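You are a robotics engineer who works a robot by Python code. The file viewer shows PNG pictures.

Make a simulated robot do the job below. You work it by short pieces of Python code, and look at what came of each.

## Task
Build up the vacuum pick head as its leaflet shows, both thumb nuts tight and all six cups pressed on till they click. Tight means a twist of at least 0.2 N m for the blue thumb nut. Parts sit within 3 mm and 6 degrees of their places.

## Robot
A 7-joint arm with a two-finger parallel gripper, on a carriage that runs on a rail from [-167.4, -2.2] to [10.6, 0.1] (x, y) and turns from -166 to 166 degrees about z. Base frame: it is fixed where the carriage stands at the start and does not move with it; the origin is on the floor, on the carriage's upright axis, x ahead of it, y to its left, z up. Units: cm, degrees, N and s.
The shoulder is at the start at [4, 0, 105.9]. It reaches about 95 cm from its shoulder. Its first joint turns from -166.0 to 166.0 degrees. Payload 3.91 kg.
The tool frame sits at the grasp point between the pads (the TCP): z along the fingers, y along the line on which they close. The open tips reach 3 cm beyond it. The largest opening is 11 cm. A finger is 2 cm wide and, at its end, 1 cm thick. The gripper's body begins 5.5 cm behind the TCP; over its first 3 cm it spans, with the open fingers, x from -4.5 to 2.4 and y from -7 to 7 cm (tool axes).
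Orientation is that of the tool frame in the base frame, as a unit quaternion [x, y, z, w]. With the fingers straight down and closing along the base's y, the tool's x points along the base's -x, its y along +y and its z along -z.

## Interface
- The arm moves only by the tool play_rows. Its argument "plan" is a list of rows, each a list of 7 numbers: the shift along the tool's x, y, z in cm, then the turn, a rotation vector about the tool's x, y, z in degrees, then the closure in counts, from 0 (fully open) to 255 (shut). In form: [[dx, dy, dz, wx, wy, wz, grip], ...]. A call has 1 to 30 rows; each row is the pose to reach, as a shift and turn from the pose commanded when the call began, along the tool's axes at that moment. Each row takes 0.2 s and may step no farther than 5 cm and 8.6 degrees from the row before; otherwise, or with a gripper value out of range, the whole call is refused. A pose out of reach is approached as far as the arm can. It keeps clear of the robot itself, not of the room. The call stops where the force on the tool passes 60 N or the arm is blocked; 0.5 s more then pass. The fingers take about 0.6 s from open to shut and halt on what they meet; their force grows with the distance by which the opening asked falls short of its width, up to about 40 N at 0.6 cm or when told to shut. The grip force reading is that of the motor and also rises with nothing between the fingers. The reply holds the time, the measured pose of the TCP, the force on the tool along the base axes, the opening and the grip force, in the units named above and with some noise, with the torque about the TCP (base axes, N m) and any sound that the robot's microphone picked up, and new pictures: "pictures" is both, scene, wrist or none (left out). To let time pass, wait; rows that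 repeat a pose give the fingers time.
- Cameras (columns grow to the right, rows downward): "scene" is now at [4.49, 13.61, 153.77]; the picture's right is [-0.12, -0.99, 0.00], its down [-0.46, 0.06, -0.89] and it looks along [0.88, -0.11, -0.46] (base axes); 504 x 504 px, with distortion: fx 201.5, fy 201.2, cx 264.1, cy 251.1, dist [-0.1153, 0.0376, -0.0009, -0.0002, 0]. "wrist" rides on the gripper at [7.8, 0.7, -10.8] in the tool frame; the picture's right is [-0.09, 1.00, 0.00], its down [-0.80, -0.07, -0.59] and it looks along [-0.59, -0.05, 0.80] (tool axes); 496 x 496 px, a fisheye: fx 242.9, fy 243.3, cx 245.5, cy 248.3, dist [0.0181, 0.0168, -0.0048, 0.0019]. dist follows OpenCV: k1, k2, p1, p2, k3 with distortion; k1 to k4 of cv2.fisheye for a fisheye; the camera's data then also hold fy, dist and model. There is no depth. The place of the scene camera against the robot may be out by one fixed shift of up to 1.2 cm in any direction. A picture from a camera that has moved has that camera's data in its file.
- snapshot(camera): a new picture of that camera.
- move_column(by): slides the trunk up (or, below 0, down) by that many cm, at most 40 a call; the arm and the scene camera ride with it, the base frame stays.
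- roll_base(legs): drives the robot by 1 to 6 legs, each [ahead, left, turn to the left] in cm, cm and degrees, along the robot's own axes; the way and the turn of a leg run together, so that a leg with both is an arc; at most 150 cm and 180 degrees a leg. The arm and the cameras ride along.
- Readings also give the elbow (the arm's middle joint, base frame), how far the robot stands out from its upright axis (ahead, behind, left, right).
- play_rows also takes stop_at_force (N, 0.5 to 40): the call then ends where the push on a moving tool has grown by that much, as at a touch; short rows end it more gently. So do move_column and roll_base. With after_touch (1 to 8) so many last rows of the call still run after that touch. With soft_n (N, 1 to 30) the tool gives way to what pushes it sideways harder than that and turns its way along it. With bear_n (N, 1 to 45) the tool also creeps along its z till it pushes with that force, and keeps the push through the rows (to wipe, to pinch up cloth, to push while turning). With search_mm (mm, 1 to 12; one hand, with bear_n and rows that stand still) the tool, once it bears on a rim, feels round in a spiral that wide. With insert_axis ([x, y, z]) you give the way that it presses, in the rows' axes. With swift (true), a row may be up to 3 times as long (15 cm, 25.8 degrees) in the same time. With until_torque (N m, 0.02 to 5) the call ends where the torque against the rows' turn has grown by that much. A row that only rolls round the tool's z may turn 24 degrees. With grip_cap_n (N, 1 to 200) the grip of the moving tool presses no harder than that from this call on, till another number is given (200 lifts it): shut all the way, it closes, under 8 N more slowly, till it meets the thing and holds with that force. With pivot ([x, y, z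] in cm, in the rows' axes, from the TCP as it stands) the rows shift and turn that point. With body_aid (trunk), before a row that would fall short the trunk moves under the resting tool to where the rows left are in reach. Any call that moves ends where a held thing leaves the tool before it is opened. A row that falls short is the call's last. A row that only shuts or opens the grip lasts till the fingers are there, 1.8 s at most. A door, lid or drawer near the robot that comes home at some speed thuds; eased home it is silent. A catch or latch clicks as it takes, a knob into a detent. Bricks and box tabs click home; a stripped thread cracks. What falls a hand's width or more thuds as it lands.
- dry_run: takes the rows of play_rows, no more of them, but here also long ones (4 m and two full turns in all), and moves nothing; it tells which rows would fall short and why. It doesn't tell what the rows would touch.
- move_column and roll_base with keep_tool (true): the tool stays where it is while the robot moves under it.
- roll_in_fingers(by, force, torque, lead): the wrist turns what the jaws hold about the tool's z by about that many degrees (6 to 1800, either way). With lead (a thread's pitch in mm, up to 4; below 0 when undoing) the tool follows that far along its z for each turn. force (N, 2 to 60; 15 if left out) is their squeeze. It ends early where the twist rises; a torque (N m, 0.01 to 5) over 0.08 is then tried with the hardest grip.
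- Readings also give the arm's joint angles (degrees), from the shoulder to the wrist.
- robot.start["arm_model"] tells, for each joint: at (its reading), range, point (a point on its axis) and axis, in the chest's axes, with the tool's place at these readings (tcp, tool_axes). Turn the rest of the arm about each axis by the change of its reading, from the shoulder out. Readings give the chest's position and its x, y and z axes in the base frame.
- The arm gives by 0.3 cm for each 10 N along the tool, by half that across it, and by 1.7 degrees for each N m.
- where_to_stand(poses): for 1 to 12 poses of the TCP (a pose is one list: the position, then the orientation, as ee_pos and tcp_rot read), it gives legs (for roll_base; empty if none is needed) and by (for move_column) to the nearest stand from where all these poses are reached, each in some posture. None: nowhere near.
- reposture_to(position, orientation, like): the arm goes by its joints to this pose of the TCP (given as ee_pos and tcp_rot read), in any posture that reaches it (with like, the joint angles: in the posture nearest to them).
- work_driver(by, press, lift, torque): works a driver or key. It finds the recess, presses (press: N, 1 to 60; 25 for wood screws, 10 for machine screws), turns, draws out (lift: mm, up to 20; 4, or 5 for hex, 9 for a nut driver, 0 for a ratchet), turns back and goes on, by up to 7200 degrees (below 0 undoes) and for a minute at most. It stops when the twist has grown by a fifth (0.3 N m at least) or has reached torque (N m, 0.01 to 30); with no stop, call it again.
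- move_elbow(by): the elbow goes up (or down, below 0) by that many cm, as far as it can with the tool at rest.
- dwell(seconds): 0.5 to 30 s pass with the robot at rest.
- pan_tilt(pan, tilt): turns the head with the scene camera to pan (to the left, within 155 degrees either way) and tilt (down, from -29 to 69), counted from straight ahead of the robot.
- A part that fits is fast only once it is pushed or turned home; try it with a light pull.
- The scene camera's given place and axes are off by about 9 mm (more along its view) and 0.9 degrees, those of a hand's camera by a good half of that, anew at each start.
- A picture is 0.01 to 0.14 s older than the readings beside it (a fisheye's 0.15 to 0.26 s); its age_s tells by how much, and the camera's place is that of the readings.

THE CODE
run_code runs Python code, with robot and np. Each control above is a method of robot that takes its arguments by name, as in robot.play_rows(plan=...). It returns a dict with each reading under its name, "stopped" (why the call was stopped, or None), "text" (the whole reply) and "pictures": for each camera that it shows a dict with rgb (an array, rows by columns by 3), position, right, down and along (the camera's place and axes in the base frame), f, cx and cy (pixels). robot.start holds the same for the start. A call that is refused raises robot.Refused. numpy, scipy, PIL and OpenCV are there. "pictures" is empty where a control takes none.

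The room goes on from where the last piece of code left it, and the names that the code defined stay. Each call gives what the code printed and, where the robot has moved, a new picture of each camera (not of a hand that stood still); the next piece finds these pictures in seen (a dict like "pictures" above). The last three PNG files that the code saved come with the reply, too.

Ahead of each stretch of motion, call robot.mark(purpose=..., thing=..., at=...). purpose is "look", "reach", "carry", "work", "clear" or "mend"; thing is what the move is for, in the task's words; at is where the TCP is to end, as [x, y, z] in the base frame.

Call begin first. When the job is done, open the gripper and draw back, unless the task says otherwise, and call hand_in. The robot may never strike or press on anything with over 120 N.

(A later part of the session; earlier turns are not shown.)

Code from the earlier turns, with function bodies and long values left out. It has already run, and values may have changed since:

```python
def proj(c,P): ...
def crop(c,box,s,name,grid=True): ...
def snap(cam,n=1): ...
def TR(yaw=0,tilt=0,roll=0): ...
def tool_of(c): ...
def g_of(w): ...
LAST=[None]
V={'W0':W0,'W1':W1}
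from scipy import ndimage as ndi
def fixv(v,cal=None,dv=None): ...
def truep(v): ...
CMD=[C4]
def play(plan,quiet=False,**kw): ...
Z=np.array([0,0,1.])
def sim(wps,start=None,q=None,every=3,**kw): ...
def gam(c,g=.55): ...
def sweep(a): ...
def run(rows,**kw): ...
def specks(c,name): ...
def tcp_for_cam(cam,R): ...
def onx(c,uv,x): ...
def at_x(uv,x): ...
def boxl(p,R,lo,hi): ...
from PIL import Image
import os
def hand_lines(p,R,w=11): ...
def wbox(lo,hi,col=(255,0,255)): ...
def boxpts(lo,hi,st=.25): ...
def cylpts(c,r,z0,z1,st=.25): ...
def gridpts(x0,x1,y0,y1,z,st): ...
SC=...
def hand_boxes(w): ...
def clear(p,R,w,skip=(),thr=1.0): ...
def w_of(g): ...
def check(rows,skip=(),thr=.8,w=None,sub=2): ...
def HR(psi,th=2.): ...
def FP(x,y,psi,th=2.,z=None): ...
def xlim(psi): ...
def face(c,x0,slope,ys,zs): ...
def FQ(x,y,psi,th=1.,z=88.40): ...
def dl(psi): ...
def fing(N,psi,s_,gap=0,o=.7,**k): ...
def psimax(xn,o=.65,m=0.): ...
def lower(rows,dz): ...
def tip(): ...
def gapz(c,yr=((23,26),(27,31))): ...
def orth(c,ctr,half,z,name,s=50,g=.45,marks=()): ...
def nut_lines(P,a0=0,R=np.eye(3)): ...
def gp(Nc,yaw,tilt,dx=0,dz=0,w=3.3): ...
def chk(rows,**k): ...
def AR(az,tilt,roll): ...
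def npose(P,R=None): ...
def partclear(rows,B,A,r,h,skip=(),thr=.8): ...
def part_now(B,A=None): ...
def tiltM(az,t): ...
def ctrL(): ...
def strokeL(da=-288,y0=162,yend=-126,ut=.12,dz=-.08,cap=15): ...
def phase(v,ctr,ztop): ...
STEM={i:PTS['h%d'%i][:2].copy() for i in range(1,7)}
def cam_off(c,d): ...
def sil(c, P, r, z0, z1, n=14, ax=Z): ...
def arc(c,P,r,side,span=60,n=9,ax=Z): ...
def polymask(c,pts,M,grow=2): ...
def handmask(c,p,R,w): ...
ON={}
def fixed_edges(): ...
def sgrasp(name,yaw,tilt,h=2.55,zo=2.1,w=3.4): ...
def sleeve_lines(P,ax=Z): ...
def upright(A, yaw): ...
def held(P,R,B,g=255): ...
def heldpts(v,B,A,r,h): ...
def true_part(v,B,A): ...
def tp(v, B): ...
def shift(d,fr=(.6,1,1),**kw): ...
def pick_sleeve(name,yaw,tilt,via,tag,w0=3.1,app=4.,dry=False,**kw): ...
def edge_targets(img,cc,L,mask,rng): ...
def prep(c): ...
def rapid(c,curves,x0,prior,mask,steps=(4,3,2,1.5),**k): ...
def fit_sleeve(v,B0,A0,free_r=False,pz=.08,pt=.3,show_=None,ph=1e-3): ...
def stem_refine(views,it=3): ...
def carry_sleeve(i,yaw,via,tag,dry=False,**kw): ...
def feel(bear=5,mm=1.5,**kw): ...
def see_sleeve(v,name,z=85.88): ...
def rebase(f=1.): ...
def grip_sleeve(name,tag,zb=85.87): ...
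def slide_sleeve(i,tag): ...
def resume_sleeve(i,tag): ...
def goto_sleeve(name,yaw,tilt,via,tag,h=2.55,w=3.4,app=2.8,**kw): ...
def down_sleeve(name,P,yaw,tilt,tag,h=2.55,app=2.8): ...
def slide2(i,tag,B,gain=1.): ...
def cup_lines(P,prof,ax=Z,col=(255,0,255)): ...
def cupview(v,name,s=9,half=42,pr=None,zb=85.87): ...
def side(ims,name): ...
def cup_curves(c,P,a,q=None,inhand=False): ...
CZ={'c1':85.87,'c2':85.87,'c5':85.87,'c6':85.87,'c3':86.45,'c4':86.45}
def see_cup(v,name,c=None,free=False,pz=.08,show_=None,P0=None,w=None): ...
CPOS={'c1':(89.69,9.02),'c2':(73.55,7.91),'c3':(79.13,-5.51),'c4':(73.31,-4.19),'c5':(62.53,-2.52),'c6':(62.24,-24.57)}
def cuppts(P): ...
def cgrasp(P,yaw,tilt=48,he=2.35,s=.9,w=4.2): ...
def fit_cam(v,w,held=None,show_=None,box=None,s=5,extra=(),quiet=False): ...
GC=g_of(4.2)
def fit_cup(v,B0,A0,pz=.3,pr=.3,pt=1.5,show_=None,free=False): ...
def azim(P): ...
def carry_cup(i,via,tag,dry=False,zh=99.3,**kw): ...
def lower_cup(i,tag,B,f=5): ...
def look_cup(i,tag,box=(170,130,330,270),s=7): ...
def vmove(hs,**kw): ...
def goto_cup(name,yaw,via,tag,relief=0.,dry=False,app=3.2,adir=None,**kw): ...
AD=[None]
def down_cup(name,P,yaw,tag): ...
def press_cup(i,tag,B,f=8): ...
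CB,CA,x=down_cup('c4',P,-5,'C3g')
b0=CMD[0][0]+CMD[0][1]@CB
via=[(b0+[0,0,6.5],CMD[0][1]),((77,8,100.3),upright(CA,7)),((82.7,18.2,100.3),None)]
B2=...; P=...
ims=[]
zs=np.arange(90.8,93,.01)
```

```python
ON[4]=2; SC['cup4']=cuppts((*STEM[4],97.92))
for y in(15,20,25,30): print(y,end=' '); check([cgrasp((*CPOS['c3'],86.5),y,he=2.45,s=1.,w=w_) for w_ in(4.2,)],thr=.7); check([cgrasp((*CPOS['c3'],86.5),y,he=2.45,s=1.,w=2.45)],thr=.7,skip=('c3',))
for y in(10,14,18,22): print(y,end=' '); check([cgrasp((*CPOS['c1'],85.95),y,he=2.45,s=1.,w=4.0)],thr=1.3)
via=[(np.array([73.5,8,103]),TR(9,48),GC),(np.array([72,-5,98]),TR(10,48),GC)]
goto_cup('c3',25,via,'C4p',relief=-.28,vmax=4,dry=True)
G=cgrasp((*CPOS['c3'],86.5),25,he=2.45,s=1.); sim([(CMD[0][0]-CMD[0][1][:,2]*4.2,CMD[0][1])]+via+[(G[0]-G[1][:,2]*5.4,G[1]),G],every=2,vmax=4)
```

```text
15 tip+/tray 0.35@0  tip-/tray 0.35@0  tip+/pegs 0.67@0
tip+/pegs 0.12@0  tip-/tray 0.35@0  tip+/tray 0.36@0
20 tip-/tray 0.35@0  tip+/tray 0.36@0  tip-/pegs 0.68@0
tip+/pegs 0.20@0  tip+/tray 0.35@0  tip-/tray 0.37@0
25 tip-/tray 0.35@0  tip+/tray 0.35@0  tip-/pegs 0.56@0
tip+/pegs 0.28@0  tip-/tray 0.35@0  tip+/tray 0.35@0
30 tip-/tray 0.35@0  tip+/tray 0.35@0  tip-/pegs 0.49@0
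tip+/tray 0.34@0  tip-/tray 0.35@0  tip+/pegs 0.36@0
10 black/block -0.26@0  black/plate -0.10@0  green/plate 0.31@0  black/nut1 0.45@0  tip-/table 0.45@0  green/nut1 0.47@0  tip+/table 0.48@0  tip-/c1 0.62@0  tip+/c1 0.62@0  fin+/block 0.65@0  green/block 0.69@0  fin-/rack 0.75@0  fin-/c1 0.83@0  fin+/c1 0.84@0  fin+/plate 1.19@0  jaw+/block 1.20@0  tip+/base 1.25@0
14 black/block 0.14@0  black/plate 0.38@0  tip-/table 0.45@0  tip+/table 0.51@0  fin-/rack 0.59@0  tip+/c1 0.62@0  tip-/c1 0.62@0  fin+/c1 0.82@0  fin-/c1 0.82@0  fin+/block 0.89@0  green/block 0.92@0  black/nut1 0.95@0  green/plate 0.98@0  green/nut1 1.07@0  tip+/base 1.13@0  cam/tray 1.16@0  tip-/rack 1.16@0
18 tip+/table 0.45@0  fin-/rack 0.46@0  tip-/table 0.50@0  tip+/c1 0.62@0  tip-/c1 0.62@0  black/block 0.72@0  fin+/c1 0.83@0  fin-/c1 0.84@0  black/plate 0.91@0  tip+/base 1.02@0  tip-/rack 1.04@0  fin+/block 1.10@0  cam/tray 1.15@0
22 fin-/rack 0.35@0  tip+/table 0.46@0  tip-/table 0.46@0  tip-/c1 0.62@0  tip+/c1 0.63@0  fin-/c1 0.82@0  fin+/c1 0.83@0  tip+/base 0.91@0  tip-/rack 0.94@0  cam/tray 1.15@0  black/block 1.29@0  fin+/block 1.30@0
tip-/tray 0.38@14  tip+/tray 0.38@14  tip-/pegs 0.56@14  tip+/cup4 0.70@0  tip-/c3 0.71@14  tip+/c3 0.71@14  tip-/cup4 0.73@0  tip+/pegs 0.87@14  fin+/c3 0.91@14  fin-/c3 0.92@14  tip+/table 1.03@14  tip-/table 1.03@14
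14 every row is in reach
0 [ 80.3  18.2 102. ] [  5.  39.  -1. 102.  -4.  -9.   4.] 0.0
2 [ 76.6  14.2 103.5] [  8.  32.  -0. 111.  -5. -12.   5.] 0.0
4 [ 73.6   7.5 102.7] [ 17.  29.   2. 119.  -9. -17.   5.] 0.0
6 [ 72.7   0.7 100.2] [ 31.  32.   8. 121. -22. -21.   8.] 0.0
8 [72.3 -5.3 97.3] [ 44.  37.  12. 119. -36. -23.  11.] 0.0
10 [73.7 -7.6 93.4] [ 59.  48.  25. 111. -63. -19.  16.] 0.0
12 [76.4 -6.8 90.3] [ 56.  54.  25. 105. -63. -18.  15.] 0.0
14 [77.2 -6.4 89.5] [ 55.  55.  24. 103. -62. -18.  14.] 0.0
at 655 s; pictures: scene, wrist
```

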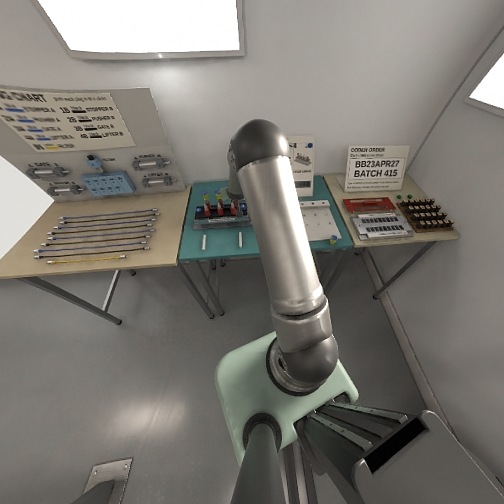

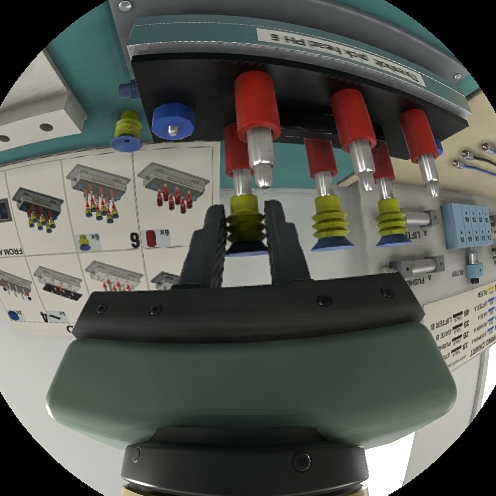

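```python
via=[(np.array([73.5,8,103]),TR(9,48),GC),(np.array([72,-5,98]),TR(10,48),GC)]
P=goto_cup('c3',25,via,'C4p',relief=-.28,vmax=4); print(P)
```

```text
tip-/tray 0.38@14  tip+/tray 0.38@14  tip-/pegs 0.56@14  tip+/cup4 0.70@0  tip-/c3 0.71@14  tip+/c3 0.71@14  tip-/cup4 0.73@0  tip+/pegs 0.87@14  fin+/c3 0.91@14  fin-/c3 0.92@14  tip+/table 1.03@14  tip-/table 1.03@14
14 every row is in reach
t 659.3 stop None F [0.4, 0.2, 0.0] T [0.0, -0.03, 0.01] open 4.11 ff 0.0 q [55.8, 50.2, 22.6, 107.8, -65.1, -19.9, 17.7]
    {'mean force': [0.23, 0.13, -0.02]}
    p [75.201 -7.158 91.954] ypr [25.535 47.813 -0.46 ] rep-cmd [0.18 0.27 0.24] [ 0.5 -0.2 -0.5]
C4p c3 [79.3  -5.25 86.59]  73 0.23
[79.301 -5.251 86.587]
at 659 s; pictures: scene, wrist, m6.png
```

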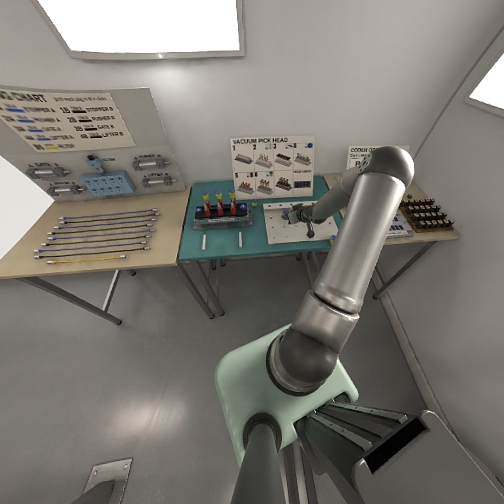

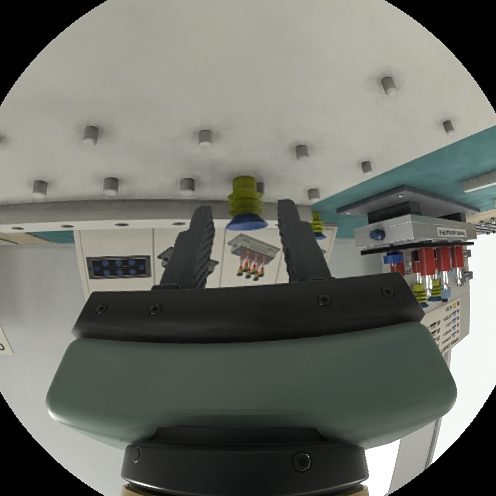

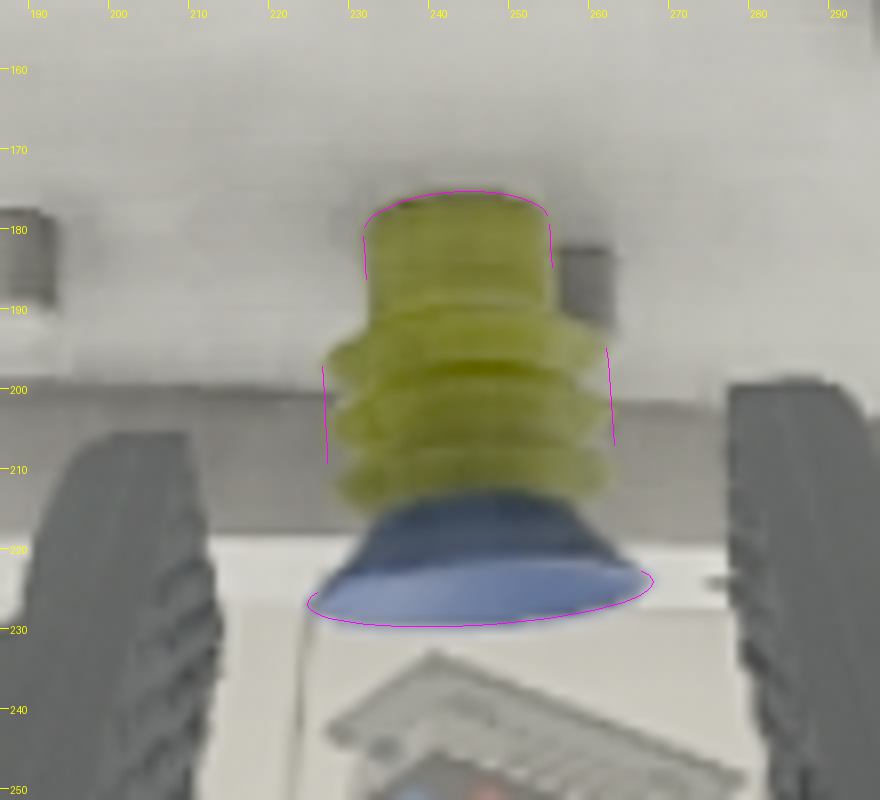

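```python
CB,CA,x=down_cup('c3',P,25,'C4g'); print(CB,CA,CMD[0][1]@CA)
```

```text
t 660.5 stop None F [0.2, -0.2, -0.5] T [0.01, -0.03, 0.02] open 4.11 ff 0.0 q [53.4, 54.8, 22.1, 102.9, -63.9, -19.4, 17.1]
    p [77.39  -6.397 89.609] ypr [24.98  48.034  0.152] rep-cmd [ 0.04 -0.23 -0.02] [-0.   0.   0.2]
t 661.6 stop None F [-0.9, -0.6, -0.6] T [0.04, 0.0, 0.01] open 2.47 ff 31.8 q [53.4, 54.8, 22.1, 102.9, -63.9, -19.5, 17.1]
    {'mean force': [0.3, -0.05, 0.21]}
    p [77.391 -6.388 89.61 ] ypr [24.984 48.037  0.14 ] rep-cmd [ 0.04 -0.23 -0.02] [-0.   0.   0.1]
C4g cup [-0.146 -0.211  0.073  0.04   0.051  0.001 -0.     0.   ] 74 0.37 sd [0.09 0.02 0.02 0.34 0.37] bottom [79.26 -5.51 86.66]
[0.814 0.002 3.508] [-0.744  0.003 -0.668] [0.    0.003 1.   ]
at 662 s; pictures: scene, wrist, m5.png
```

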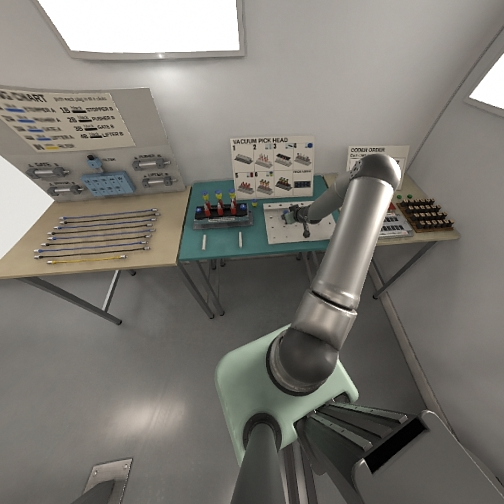

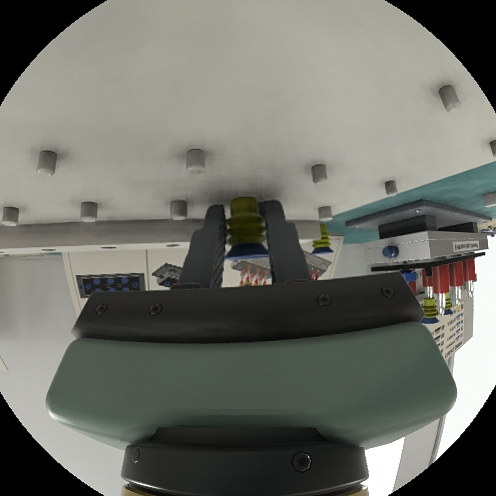

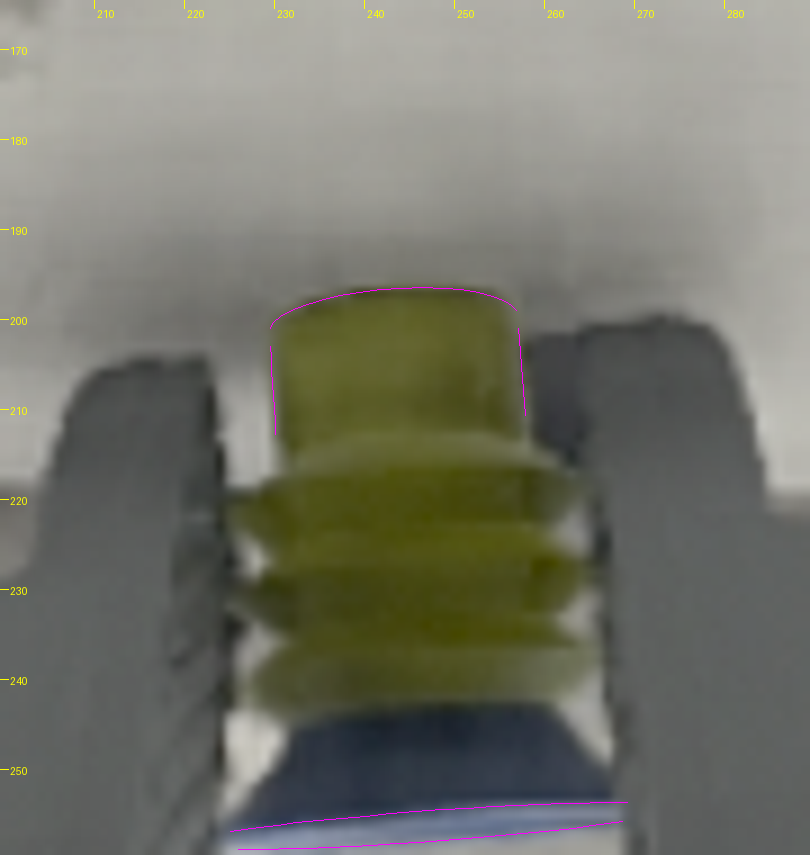

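```python
b0=CMD[0][0]+CMD[0][1]@CB; print(b0)
via=[(b0+[0,0,6],CMD[0][1]),((75.5,6,100.3),upright(CA,15)),((75.0,22,100.4),None),((77.0,29.5,100.3),None)]
carry_cup(3,via,'C4h',dry=True,vmax=4,zh=99.2)
```

```text
[79.216 -5.288 86.68 ]
tip-/s3 1.17@14
part: {'pegs': (0.69, 0), 's3': (0.57, 14)}
15
every row is in reach
at 662 s; pictures: scene, wrist
```

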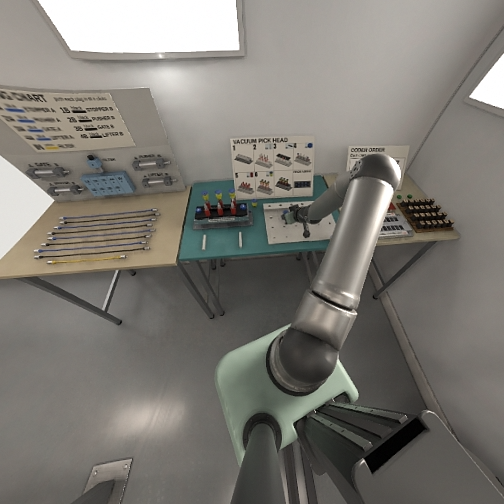

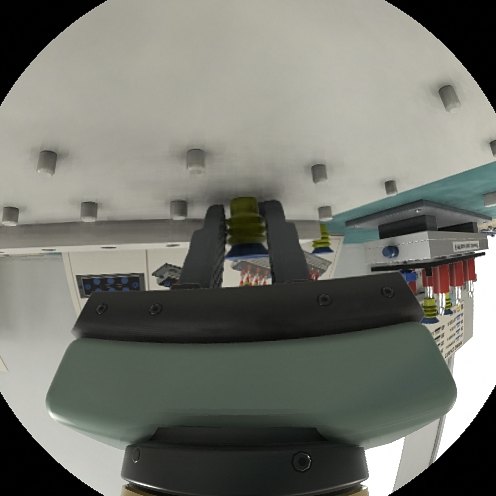

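```python
P,B2,A2=carry_cup(3,via,'C4h',vmax=4,zh=99.2)
```

```text
tip-/s3 1.17@14
part: {'pegs': (0.69, 0), 's3': (0.57, 14)}
15
every row is in reach
t 665.2 stop None F [-0.6, -0.1, 0.4] T [0.04, 0.0, 0.03] open 2.47 ff 31.6 q [-5.8, 38.7, -1.6, 101.5, -6.6, -8.5, 7.3]
    {'mean force': [0.19, 0.15, -0.09]}
    p [ 76.501  29.76  102.426] ypr [24.46  48.194  0.25 ] rep-cmd [-0.04 -0.37  0.28] [-0.2  0.1  0. ]
C4h cup [-0.001  0.004 -0.002  0.01   0.012 -0.    -0.     0.   ] 74 0.33 sd [0.02 0.02 0.01 0.15 0.15] bottom [78.38 30.64 99.48]
C4h cam off [-0.08 -0.05 -0.01 -0.    0.01 -0.  ] 228 0.64 sd [0.04 0.03 0.04]
true [78.298 30.586 99.465] [-0.001 -0.001  1.   ] stem [78.408 31.012] off [-0.11 -0.43]
at 665 s; pictures: scene, wrist, m5.png
```

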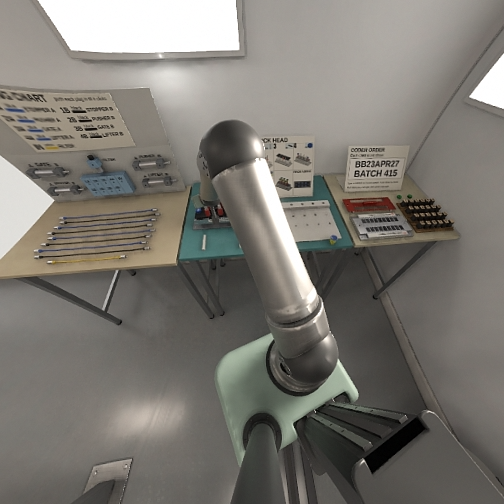

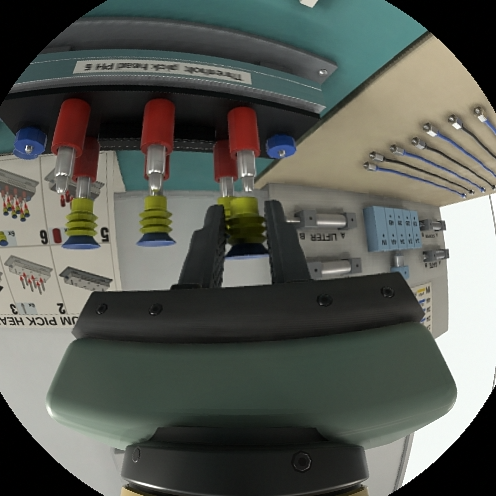

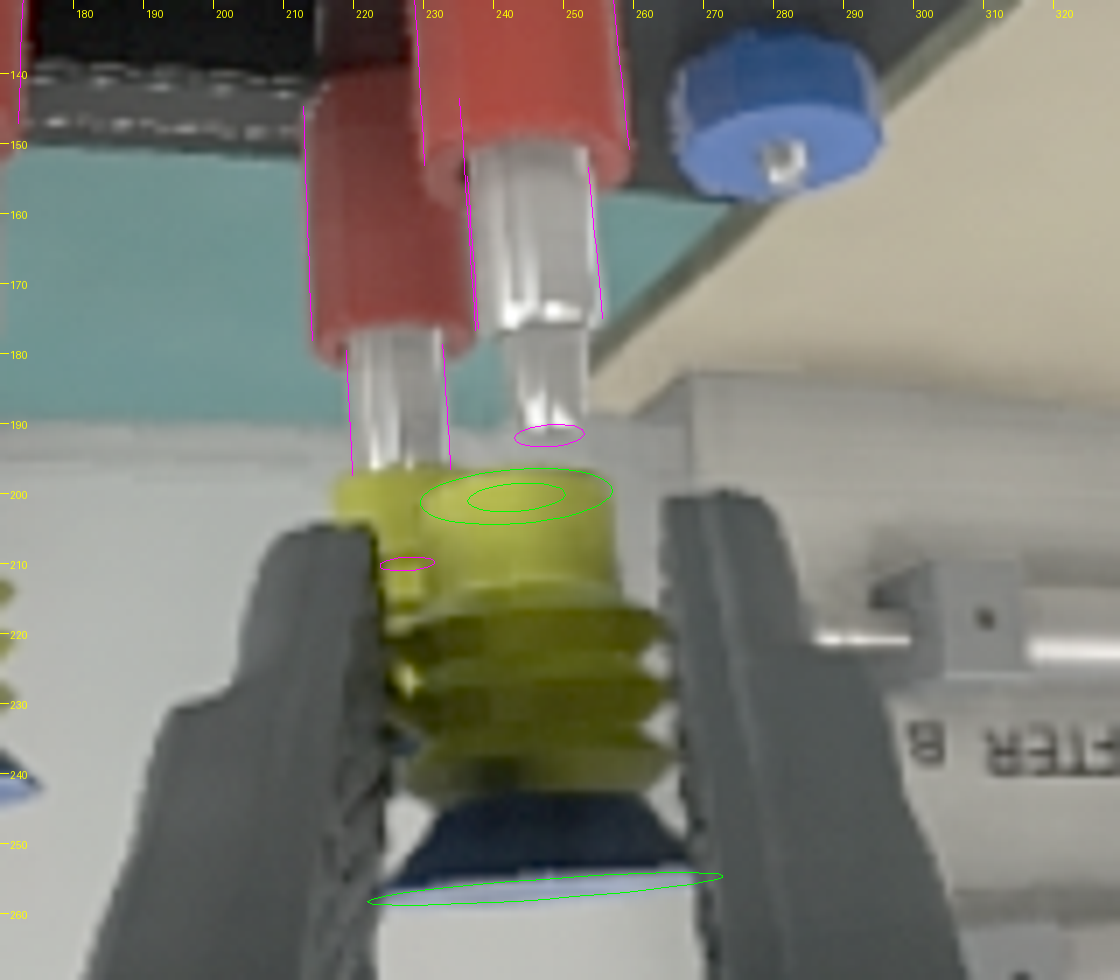

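```python
P,B2,A2=look_cup(3,'C4h')
print(tool_of(V['C4h'])[0]-CMD[0][0])
for t in ['C1h','C2h','C3h','C1i','C1hi','C2hi','C3hi']:
    if t in V: print(t,tool_of(V[t])[0],truep(t)[0])
```

```text
C4h cup [-0.     0.006 -0.001  0.01   0.011 -0.    -0.     0.   ] 73 0.38 sd [0.02 0.02 0.01 0.15 0.15] bottom [78.38 30.64 99.48]
C4h cam off [-0.08 -0.05 -0.01 -0.    0.01 -0.  ] 229 0.64 sd [0.04 0.03 0.04]
true [78.299 30.589 99.469] [-0.001 -0.001  1.   ] stem [78.408 31.012] off [-0.11 -0.42]
[-0.036 -0.374  0.276]
C1h [ 81.184  30.375 102.773] [ 80.988  30.324 102.921]
C2h [ 81.544  24.181 102.249] [ 81.436  24.258 102.341]
C3h [ 81.595  18.384 102.301] [ 81.599  18.4   102.565]
C1i [ 81.351  30.227 100.883] [ 81.189  30.191 101.014]
C2hi [ 81.356  24.335 100.856] [ 81.334  24.385 101.109]
C3hi [ 81.319  18.461 100.728] [ 81.273  18.443 100.966]
at 665 s; pictures: m5.png
```

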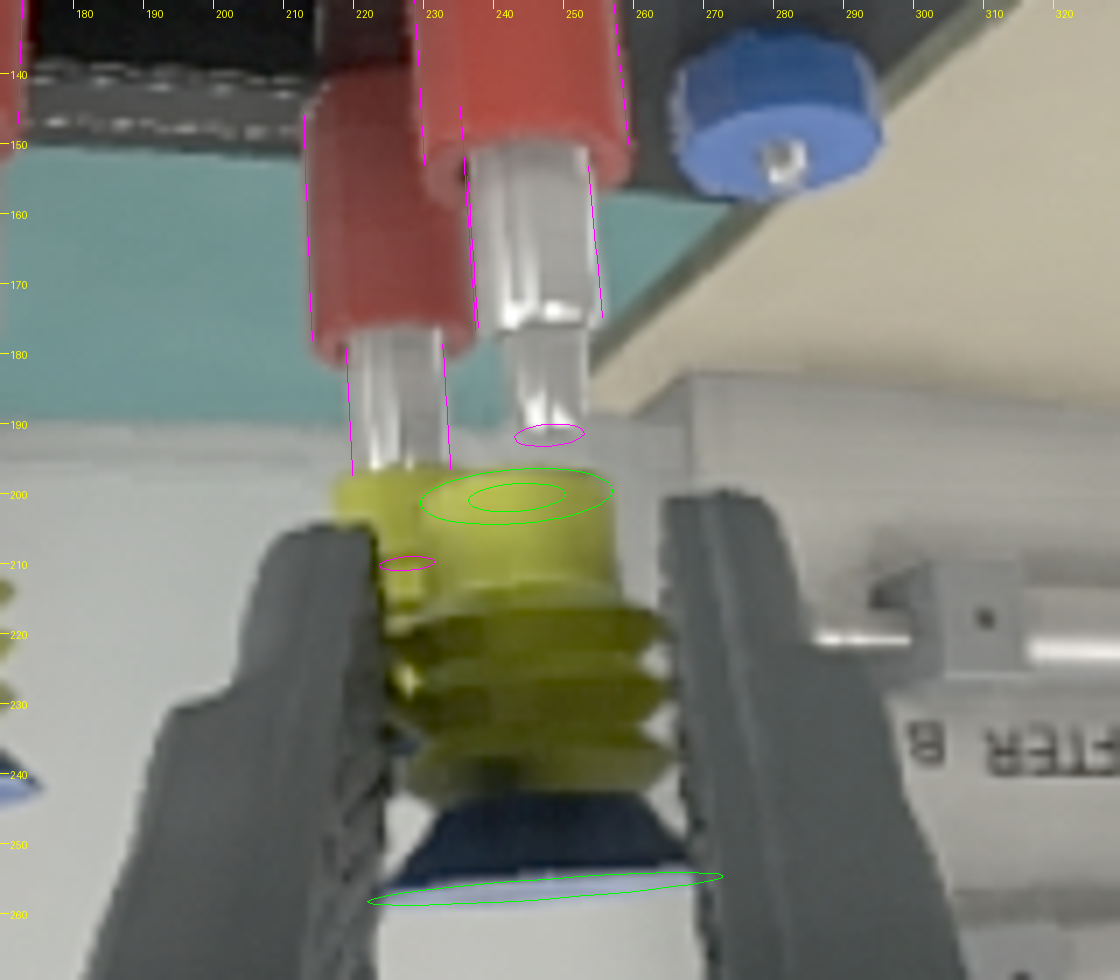

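```python
ok=press_cup(3,'C4h',B2); print(ok)
```

```text
true [78.299 30.589 99.469] corr [0.109 0.423 0.   ]
t 667.9 stop stopped in row 11: the force on the tool changed by as much as was asked; the commanded pose now lies on the row's line, as far along as the tool got F [1.6, -1.6, 0.7] T [0.0, 0.01, -0.03] open 2.47 ff 31.3 q [-7.3, 40.9, -3.0, 101.1, -5.4, -10.6, 7.3]
    {'heard': 'snap', 'stopped in row 11': "the force on the tool changed by as much as was asked; the commanded pose now lies on the row's line, as far along as the tool got"}
    p [ 76.613  30.207 100.748] ypr [24.342 48.505  0.189] rep-cmd [-0.03 -0.35  0.92] [-0.4  0.4 -0. ]
C4hi cup [-0.002 -0.02  -0.009  0.045  0.001  0.001 -0.     0.   ] 74 0.49 sd [0.02 0.02 0.01 0.15 0.15] bottom [78.52 31.06 97.81]
C4hi cam off [-0.09 -0.01  0.05 -0.01  0.01  0.01] 205 0.77 sd [0.04 0.03 0.04]
true [78.425 31.053 97.857] [-0.006 -0.002  1.   ] stem [78.408 31.012] off [0.02 0.04]
t 668.9 stop None F [0.5, -0.5, -8.4] T [-0.06, -0.01, -0.06] open 2.47 ff 32.1 q [-6.2, 40.8, -1.8, 100.8, -6.3, -9.7, 7.3]
    {'mean force': [0.49, -0.95, -6.28]}
    p [ 76.626  30.322 100.658] ypr [24.625 47.951  0.472] rep-cmd [ 0.01  0.11 -0.39] [ 0.3 -0.6  0.3]
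C4hk cup [ 0.001  0.001 -0.005  0.024  0.004 -0.    -0.     0.   ] 74 0.34 sd [0.02 0.02 0.01 0.15 0.15] bottom [78.48 31.21 97.7 ]
C4hk cam off [-0.07 -0.15  0.16 -0.01  0.    0.  ] 207 0.74 sd [0.04 0.03 0.04]
true [78.414 31.055 97.861] [ 0.004 -0.001  1.   ] stem [78.408 31.012] off [0.01 0.04]
heard snap pull [0.49, -0.95, -6.28] holds True
True
at 669 s; pictures: scene, wrist, m5.png
```

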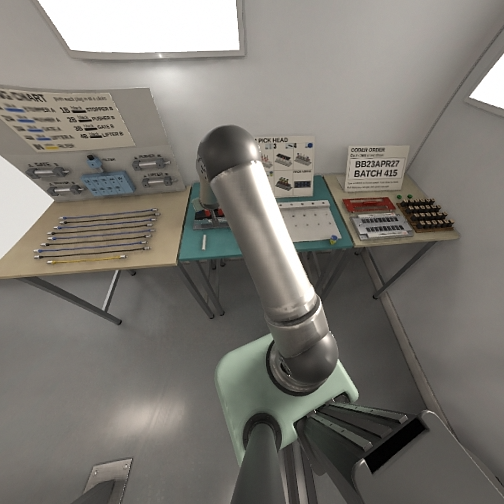

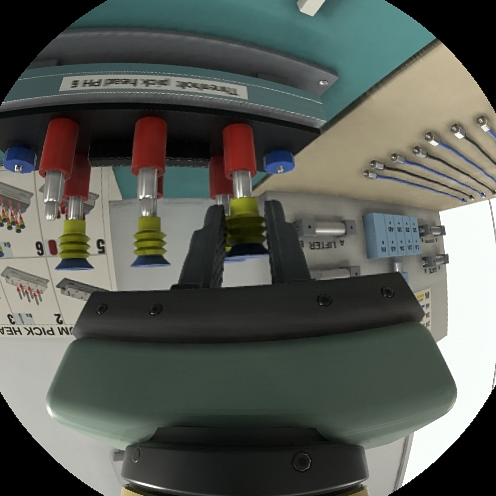

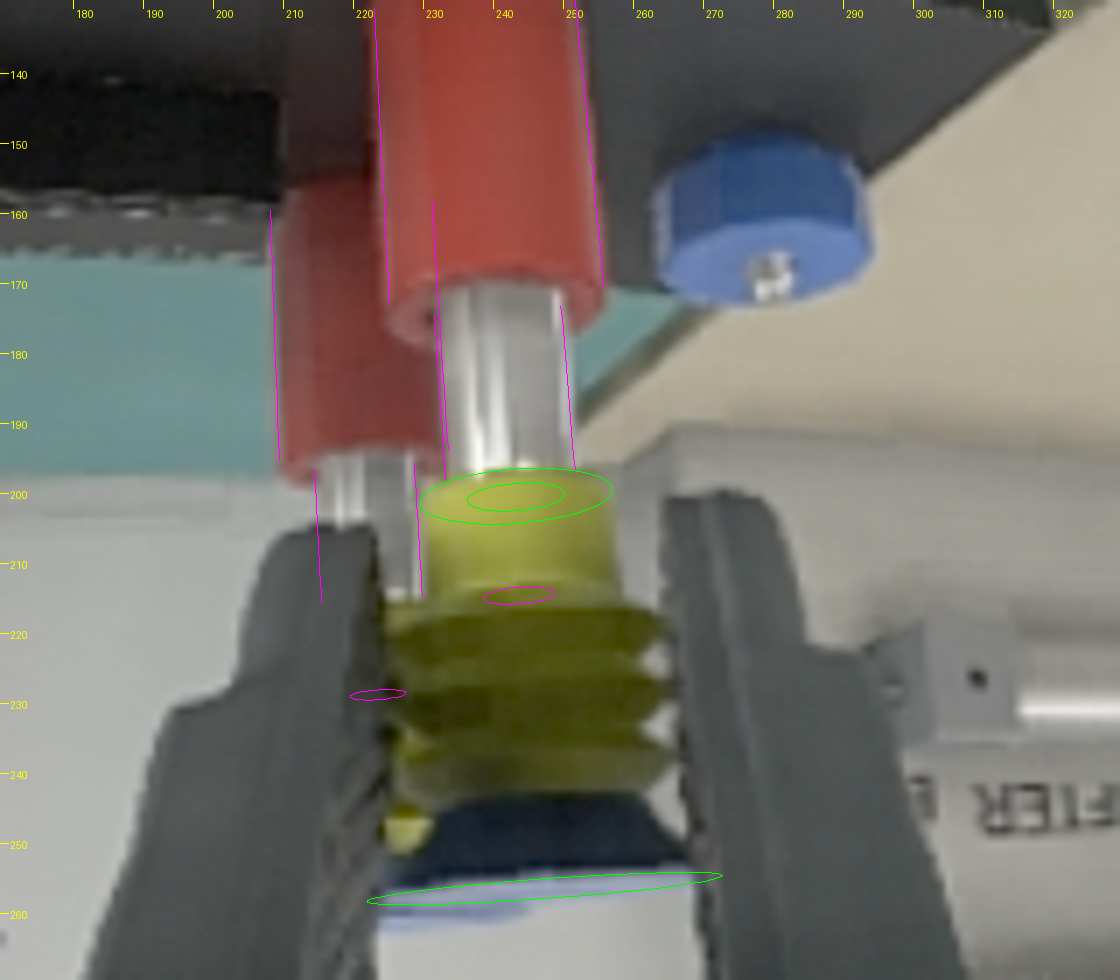

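```python
ON[3]=2; SC['cup3']=cuppts((*STEM[3],97.9))
print({k:(np.round(np.array(v).reshape(-1,3).min(0),1),np.round(np.array(v).reshape(-1,3).max(0),1)) for k,v in SC.items() if isinstance(v,np.ndarray)})
for yaw in (17,19,20,22,25):
    print('yaw',yaw)
    G=cgrasp(np.array([*CPOS['c1'],CZ['c1']+.08]),yaw,he=2.45,s=1.0); print(G[0])
    via=[(np.array([73.5,18,104]),TR(19,48),GC),(np.array([78,4.5,101]),TR(yaw,48),GC)]
    goto_cup('c1',yaw,via,'C5p',relief=-.28,vmax=4,dry=True)
```

```text
{'table': (array([ 60.2, -34. ,  85.8]), array([98. , 43.7, 85.8])), 'base': (array([75.5, 10.7, 86.4]), array([86.5, 39.2, 86.4])), 'railL': (array([62.7, 32.6, 85.8]), array([71.1, 33.6, 87. ])), 'railR': (array([62.7, 16.2, 85.8]), array([71.2, 17.2, 87. ])), 'block': (array([76.5, 12.5, 88.6]), array([85.5, 37.6, 91.3])), 'plate': (array([76.9, 13. , 91.8]), array([85. , 37.2, 92.3])), 'legL': (array([78.1, 32.5, 86.4]), array([83.7, 35.7, 88.6])), 'legR': (array([78. , 14. , 86.4]), array([83.7, 17.7, 88.6])), 'bar': (array([80.4, 20.6, 92.3]), array([81.5, 29.5, 93.8])), 'nut1': (array([79.8, 13.4, 92.3]), array([82.4, 16. , 93.7])), 'stL': (array([80.5, 35.2, 92.3]), array([81.1, 35.8, 94. ])), 'stR': (array([80.7, 14.3, 92.3]), array([81.4, 15. , 94. ])), 's1': (array([78. , 18.4, 92.3]), array([79.2, 19.6, 98.6])), 's2': (array([77.9, 24.4, 92.3]), array([79.1, 25.6, 98.6])), 's3': (array([77.8, 30.4, 92.3]), array([79. , 31.6, 98.6])), 's4': (array([82.8, 18.5, 92.3]), array([84. , 19.7, 98.6])), 's5': (array([82.7, 24.5, 92.3]), array([83.9, 25.7, 98.6])), 's6': (array([82.6, 30.5, 92.3]), array([83.8, 31.7, 98.6])), 'c1': (array([88.1,  7.4, 85.9]), array([91.3, 10.6, 89.5])), 'c6': (array([ 60.7, -26.2,  85.9]), array([ 63.8, -23. ,  89.5])), 'nut2': (array([79.5, 34.2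, 92.3]), array([82.1, 36.8, 93.7])), 'sl4': (array([82.4, 18. , 92.3]), array([84.4, 20.1, 95.7])), 'sl6': (array([82.2, 30. , 92.3]), array([84.2, 32.1, 95.7])), 'tray': (array([ 63.9, -29.6,  86.4]), array([88.4,  3.9, 86.4])), 'rack': (array([ 84.6, -29.4,  86.4]), array([88.6,  4.3, 88.4])), 'pegs': (array([ 65.9, -27.2,  86.4]), array([80. ,  1.8, 87.6])), 'leaflet': (array([ 95.3, -23.3,  86. ]), array([112. ,  18.7, 117.5])), 'sl5': (array([82.3, 24. , 92.3]), array([84.3, 26.1, 95.7])), 'sl3': (array([77.4, 30. , 92.3]), array([79.4, 32. , 95.8])), 'sl2': (array([77.5, 24. , 92.3]), array([79.6, 26. , 95.8])), 'sl1': (array([77.5, 18. , 92.3]), array([79.5, 20.1, 95.8])), 'cup6': (array([81.6, 29.5, 97.9]), array([ 84.8,  32.7, 101.5])), 'cup5': (array([81.7, 23.5, 97.9]), array([ 84.9,  26.7, 101.5])), 'cup4': (array([81.9, 17.4, 97.9]), array([ 85. ,  20.6, 101.5])), 'cup3': (array([76.8, 29.4, 97.9]), array([ 80. ,  32.6, 101.5]))}
yaw 17
[87.629  8.39  88.995]
fin-/rack 0.40@14  tip+/table 0.46@14  tip-/table 0.49@14  tip+/cup3 0.51@1  black/block 0.58@14  tip-/cup3 0.65@0  tip-/c1 0.70@14  tip+/c1 0.70@14  black/plate 0.78@14  tip-/rack 0.85@13  fin+/c1 0.91@14  fin-/c1 0.92@14  fin+/block 0.95@14  tip+/base 1.03@14  cam/tray 1.15@14
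14 every row is in reach
yaw 19
[87.652  8.318 88.995]
fin-/rack 0.35@14  tip+/table 0.44@14  tip-/table 0.47@14  tip+/cup3 0.51@1  tip-/cup3 0.65@0  tip+/c1 0.70@14  tip-/c1 0.70@14  tip-/rack 0.79@13  black/block 0.86@14  fin-/c1 0.91@14  fin+/c1 0.91@14  tip+/base 0.97@14  black/plate 1.03@14  fin+/block 1.05@14  cam/tray 1.15@14
14 every row is in reach
yaw 20
[87.665  8.283 88.995]
fin-/rack 0.31@14  tip+/table 0.45@14  tip-/table 0.46@14  tip+/cup3 0.51@1  tip-/cup3 0.65@0  tip+/c1 0.70@14  tip-/c1 0.70@14  tip-/rack 0.75@13  fin-/c1 0.91@14  fin+/c1 0.92@14  tip+/base 0.94@14  black/block 1.01@14  fin+/block 1.10@14  cam/tray 1.15@14  black/plate 1.16@14
14 every row is in reach
yaw 22
[87.692  8.213 88.995]
fin-/rack 0.28@14  tip-/table 0.45@14  tip+/table 0.46@14  tip+/cup3 0.51@1  tip-/cup3 0.65@0  tip-/rack 0.69@13  tip+/c1 0.71@14  tip-/c1 0.71@14  tip+/base 0.89@14  fin-/c1 0.91@14  fin+/c1 0.91@14  cam/tray 1.15@14  fin+/block 1.20@14
14 every row is in reach
yaw 25
[87.737  8.109 88.995]
fin-/rack 0.21@14  tip+/table 0.44@14  tip-/table 0.46@14  tip+/cup3 0.51@1  tip-/rack 0.61@12  tip-/cup3 0.65@0  tip-/c1 0.71@14  tip+/c1 0.71@14  tip+/base 0.80@14  fin+/c1 0.91@14  fin-/c1 0.92@14  cam/tray 1.15@14
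14 every row is in reach
at 669 s; pictures: scene, wrist
```

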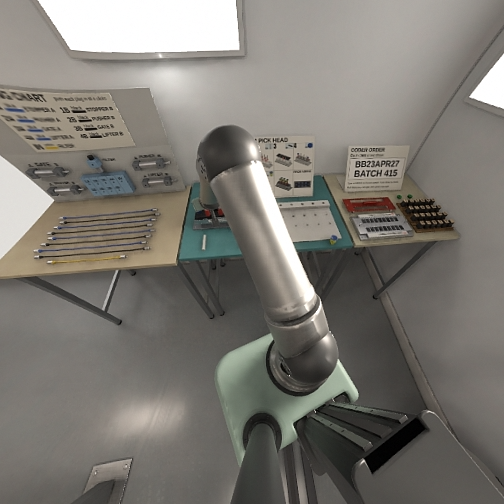

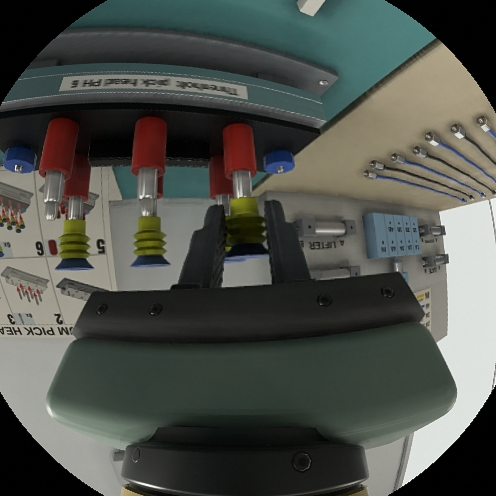

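```python
GC0=GC; GC=g_of(4.0); yaw=18.5
via=[(np.array([73.5,18,104]),TR(19,48),GC),(np.array([78,4.5,101]),TR(yaw,48),GC)]
P=goto_cup('c1',yaw,via,'C5p',relief=-.36,vmax=4); print(P)
```

```text
fin-/rack 0.37@14  tip+/table 0.45@14  tip-/table 0.48@14  tip+/cup3 0.52@1  tip-/c1 0.66@14  tip+/c1 0.66@14  tip-/cup3 0.68@0  black/block 0.79@14  tip-/rack 0.85@14  fin-/c1 0.91@14  fin+/c1 0.91@14  black/plate 0.97@14  tip+/base 0.98@14  fin+/block 1.03@14  cam/tray 1.15@14
14 every row is in reach
t 672.8 stop None F [0.8, 0.5, -0.4] T [-0.01, -0.02, 0.0] open 4.07 ff 0.1 q [28.3, 55.7, 13.6, 91.5, -30.6, -12.7, 8.7]
    {'mean force': [0.3, 0.07, -0.16], 'heard': 'pop'}
    p [85.468  7.581 91.109] ypr [18.534 47.561  0.335] rep-cmd [ 0.08 -0.   -0.03] [ 0.  -0.4  0.3]
C5p c1 [90.03  9.15 86.01]  76 0.27
[90.033  9.148 86.013]
at 673 s; pictures: scene, wrist, m6.png
```

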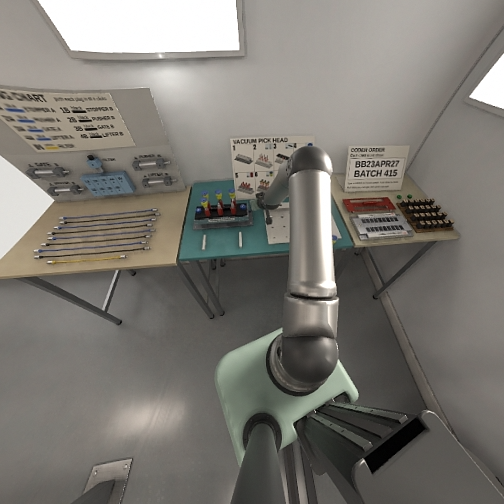

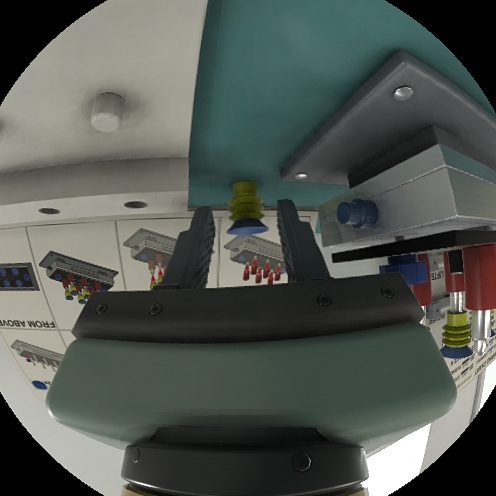

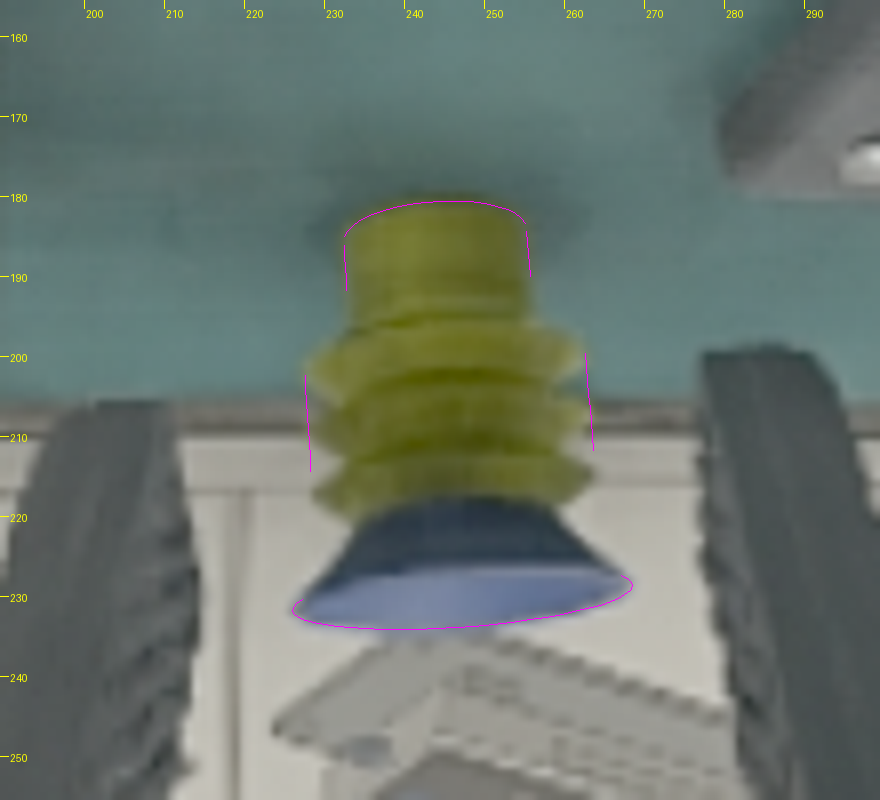

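```python
print(LAST[0]['text'])
V['popS']=snap('scene',6)
from PIL import Image
im=np.array(V['popS']['rgb']).astype(np.uint8)
Image.fromarray(im[180:250,185:275]).resize((1260,980),Image.BICUBIC).save('m1.png')
im=np.array(V['C5p']['rgb']).astype(np.uint8)
Image.fromarray(im[220:400,376:496]).resize((720,1080),Image.BICUBIC).save('m2.png')
```

```text
time_s: 672.8
ee_pos: [85.34, 7.5, 90.99]
tcp_rot: [-0.149, 0.903, 0.067, 0.398]
wrist_force: [0.8, 0.5, -0.4]
mean force: [0.3, 0.07, -0.16]
ft_torque: [-0.01, -0.02, 0.0]
opening: 4.07
finger_force: 0.1
joint angles: [28.3, 55.7, 13.6, 91.5, -30.6, -12.7, 8.7]
elbow: [47.76, -2.32, 132.12]
joints allow a turn about the tool's z of: [320.0, -290.0]
trunk travel left (down, up): [-58.4, 0.6]
robot x, y, heading: [11.04, 0.35, 19.8]
stands out: [75.4, 192.2, 76.7, 23.9]
chest position: [10.92, 0.24, 113.78]
chest axes: [[0.9398, 0.3416, 0.0], [-0.3416, 0.9398, 0.0], [0.0, 0.0, 1.0]]
head pan, tilt: [-25.1, 55.0]
heard: pop
at 673 s; pictures: m1.png, m2.png
```

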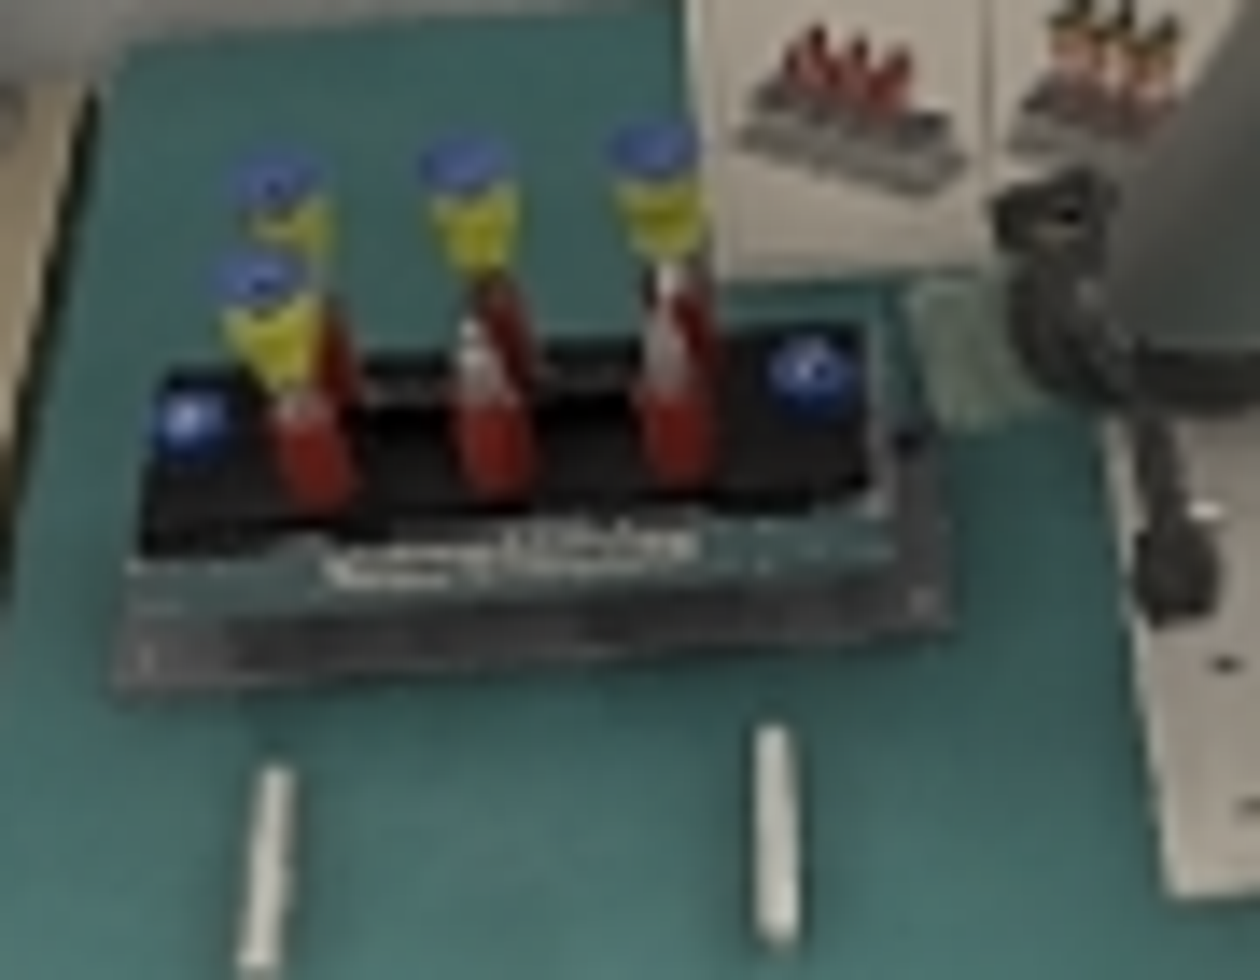

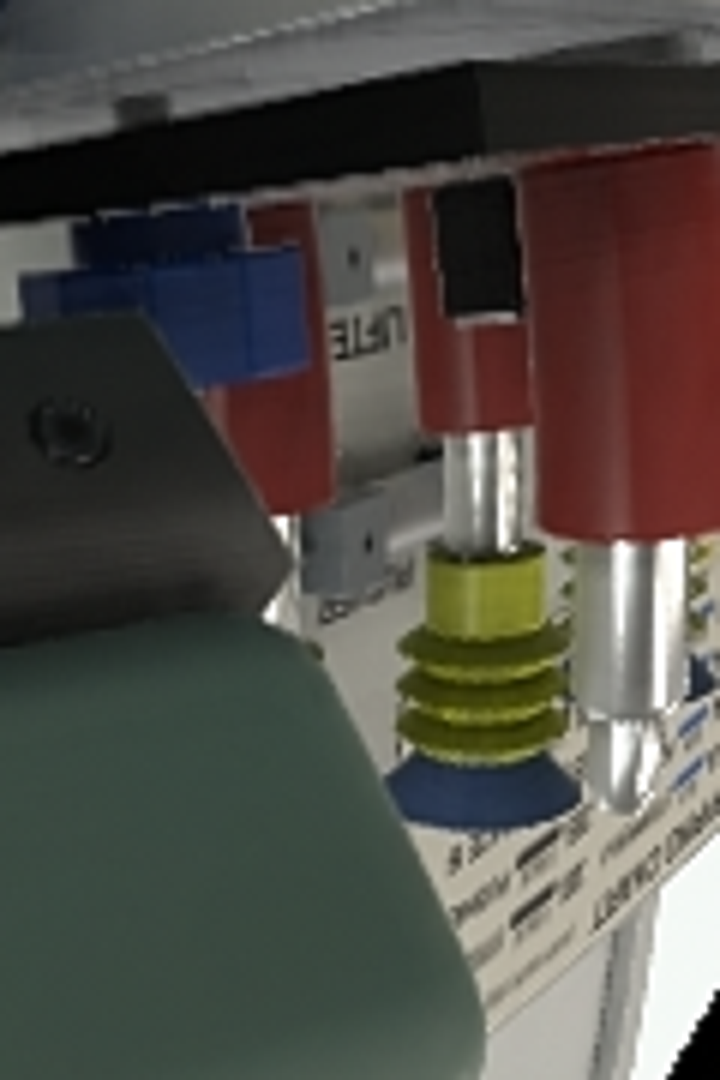

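```python
GC=GC0
def down_cup(name,P,yaw,tag,w=4.2,guard=None):
    rebase(1.); G=cgrasp(P,yaw,he=2.45,s=1.0,w=w)
    kw={} if guard is None else dict(stop_at_force=guard)
    r=run([(G[0]+AD[0]*a,G[1],G[2]) for a in(.72,.4,.14,0)],**kw)
    if r['stopped']: return None,None,None
    r=play([[0,0,0,0,0,0,255]]*2,grip_cap_n=35,pictures='wrist')
    V[tag]=snap('wrist',3); p,R=tool_of(V[tag]); SC.pop(name,None)
    return fit_cup(tag,R.T@(P-p),R.T@Z,pr=.15,pz=.15,pt=.4,show_='m5.png')
CB,CA,x=down_cup('c1',P,18.5,'C5g',w=4.0,guard=5); print(CB,CA,None if CA is None else CMD[0][1]@CA)
```

```text
t 675.0 stop stopped in row 4: the force on the tool changed by as much as was asked; the commanded pose now lies on the row's line, as far along as the tool got F [-0.1, 0.4, 0.7] T [0.04, -0.02, -0.02] open 4.07 ff 0.0 q [27.0, 60.4, 13.8, 85.0, -30.7, -11.2, 8.6]
    {'stopped in row 4': "the force on the tool changed by as much as was asked; the commanded pose now lies on the row's line, as far along as the tool got"}
    p [87.818  8.534 89.249] ypr [18.716 48.032  0.162] rep-cmd [-0.17  0.07  0.19] [0.2 0.  0.2]
None None None
at 675 s; pictures: scene, wrist
```

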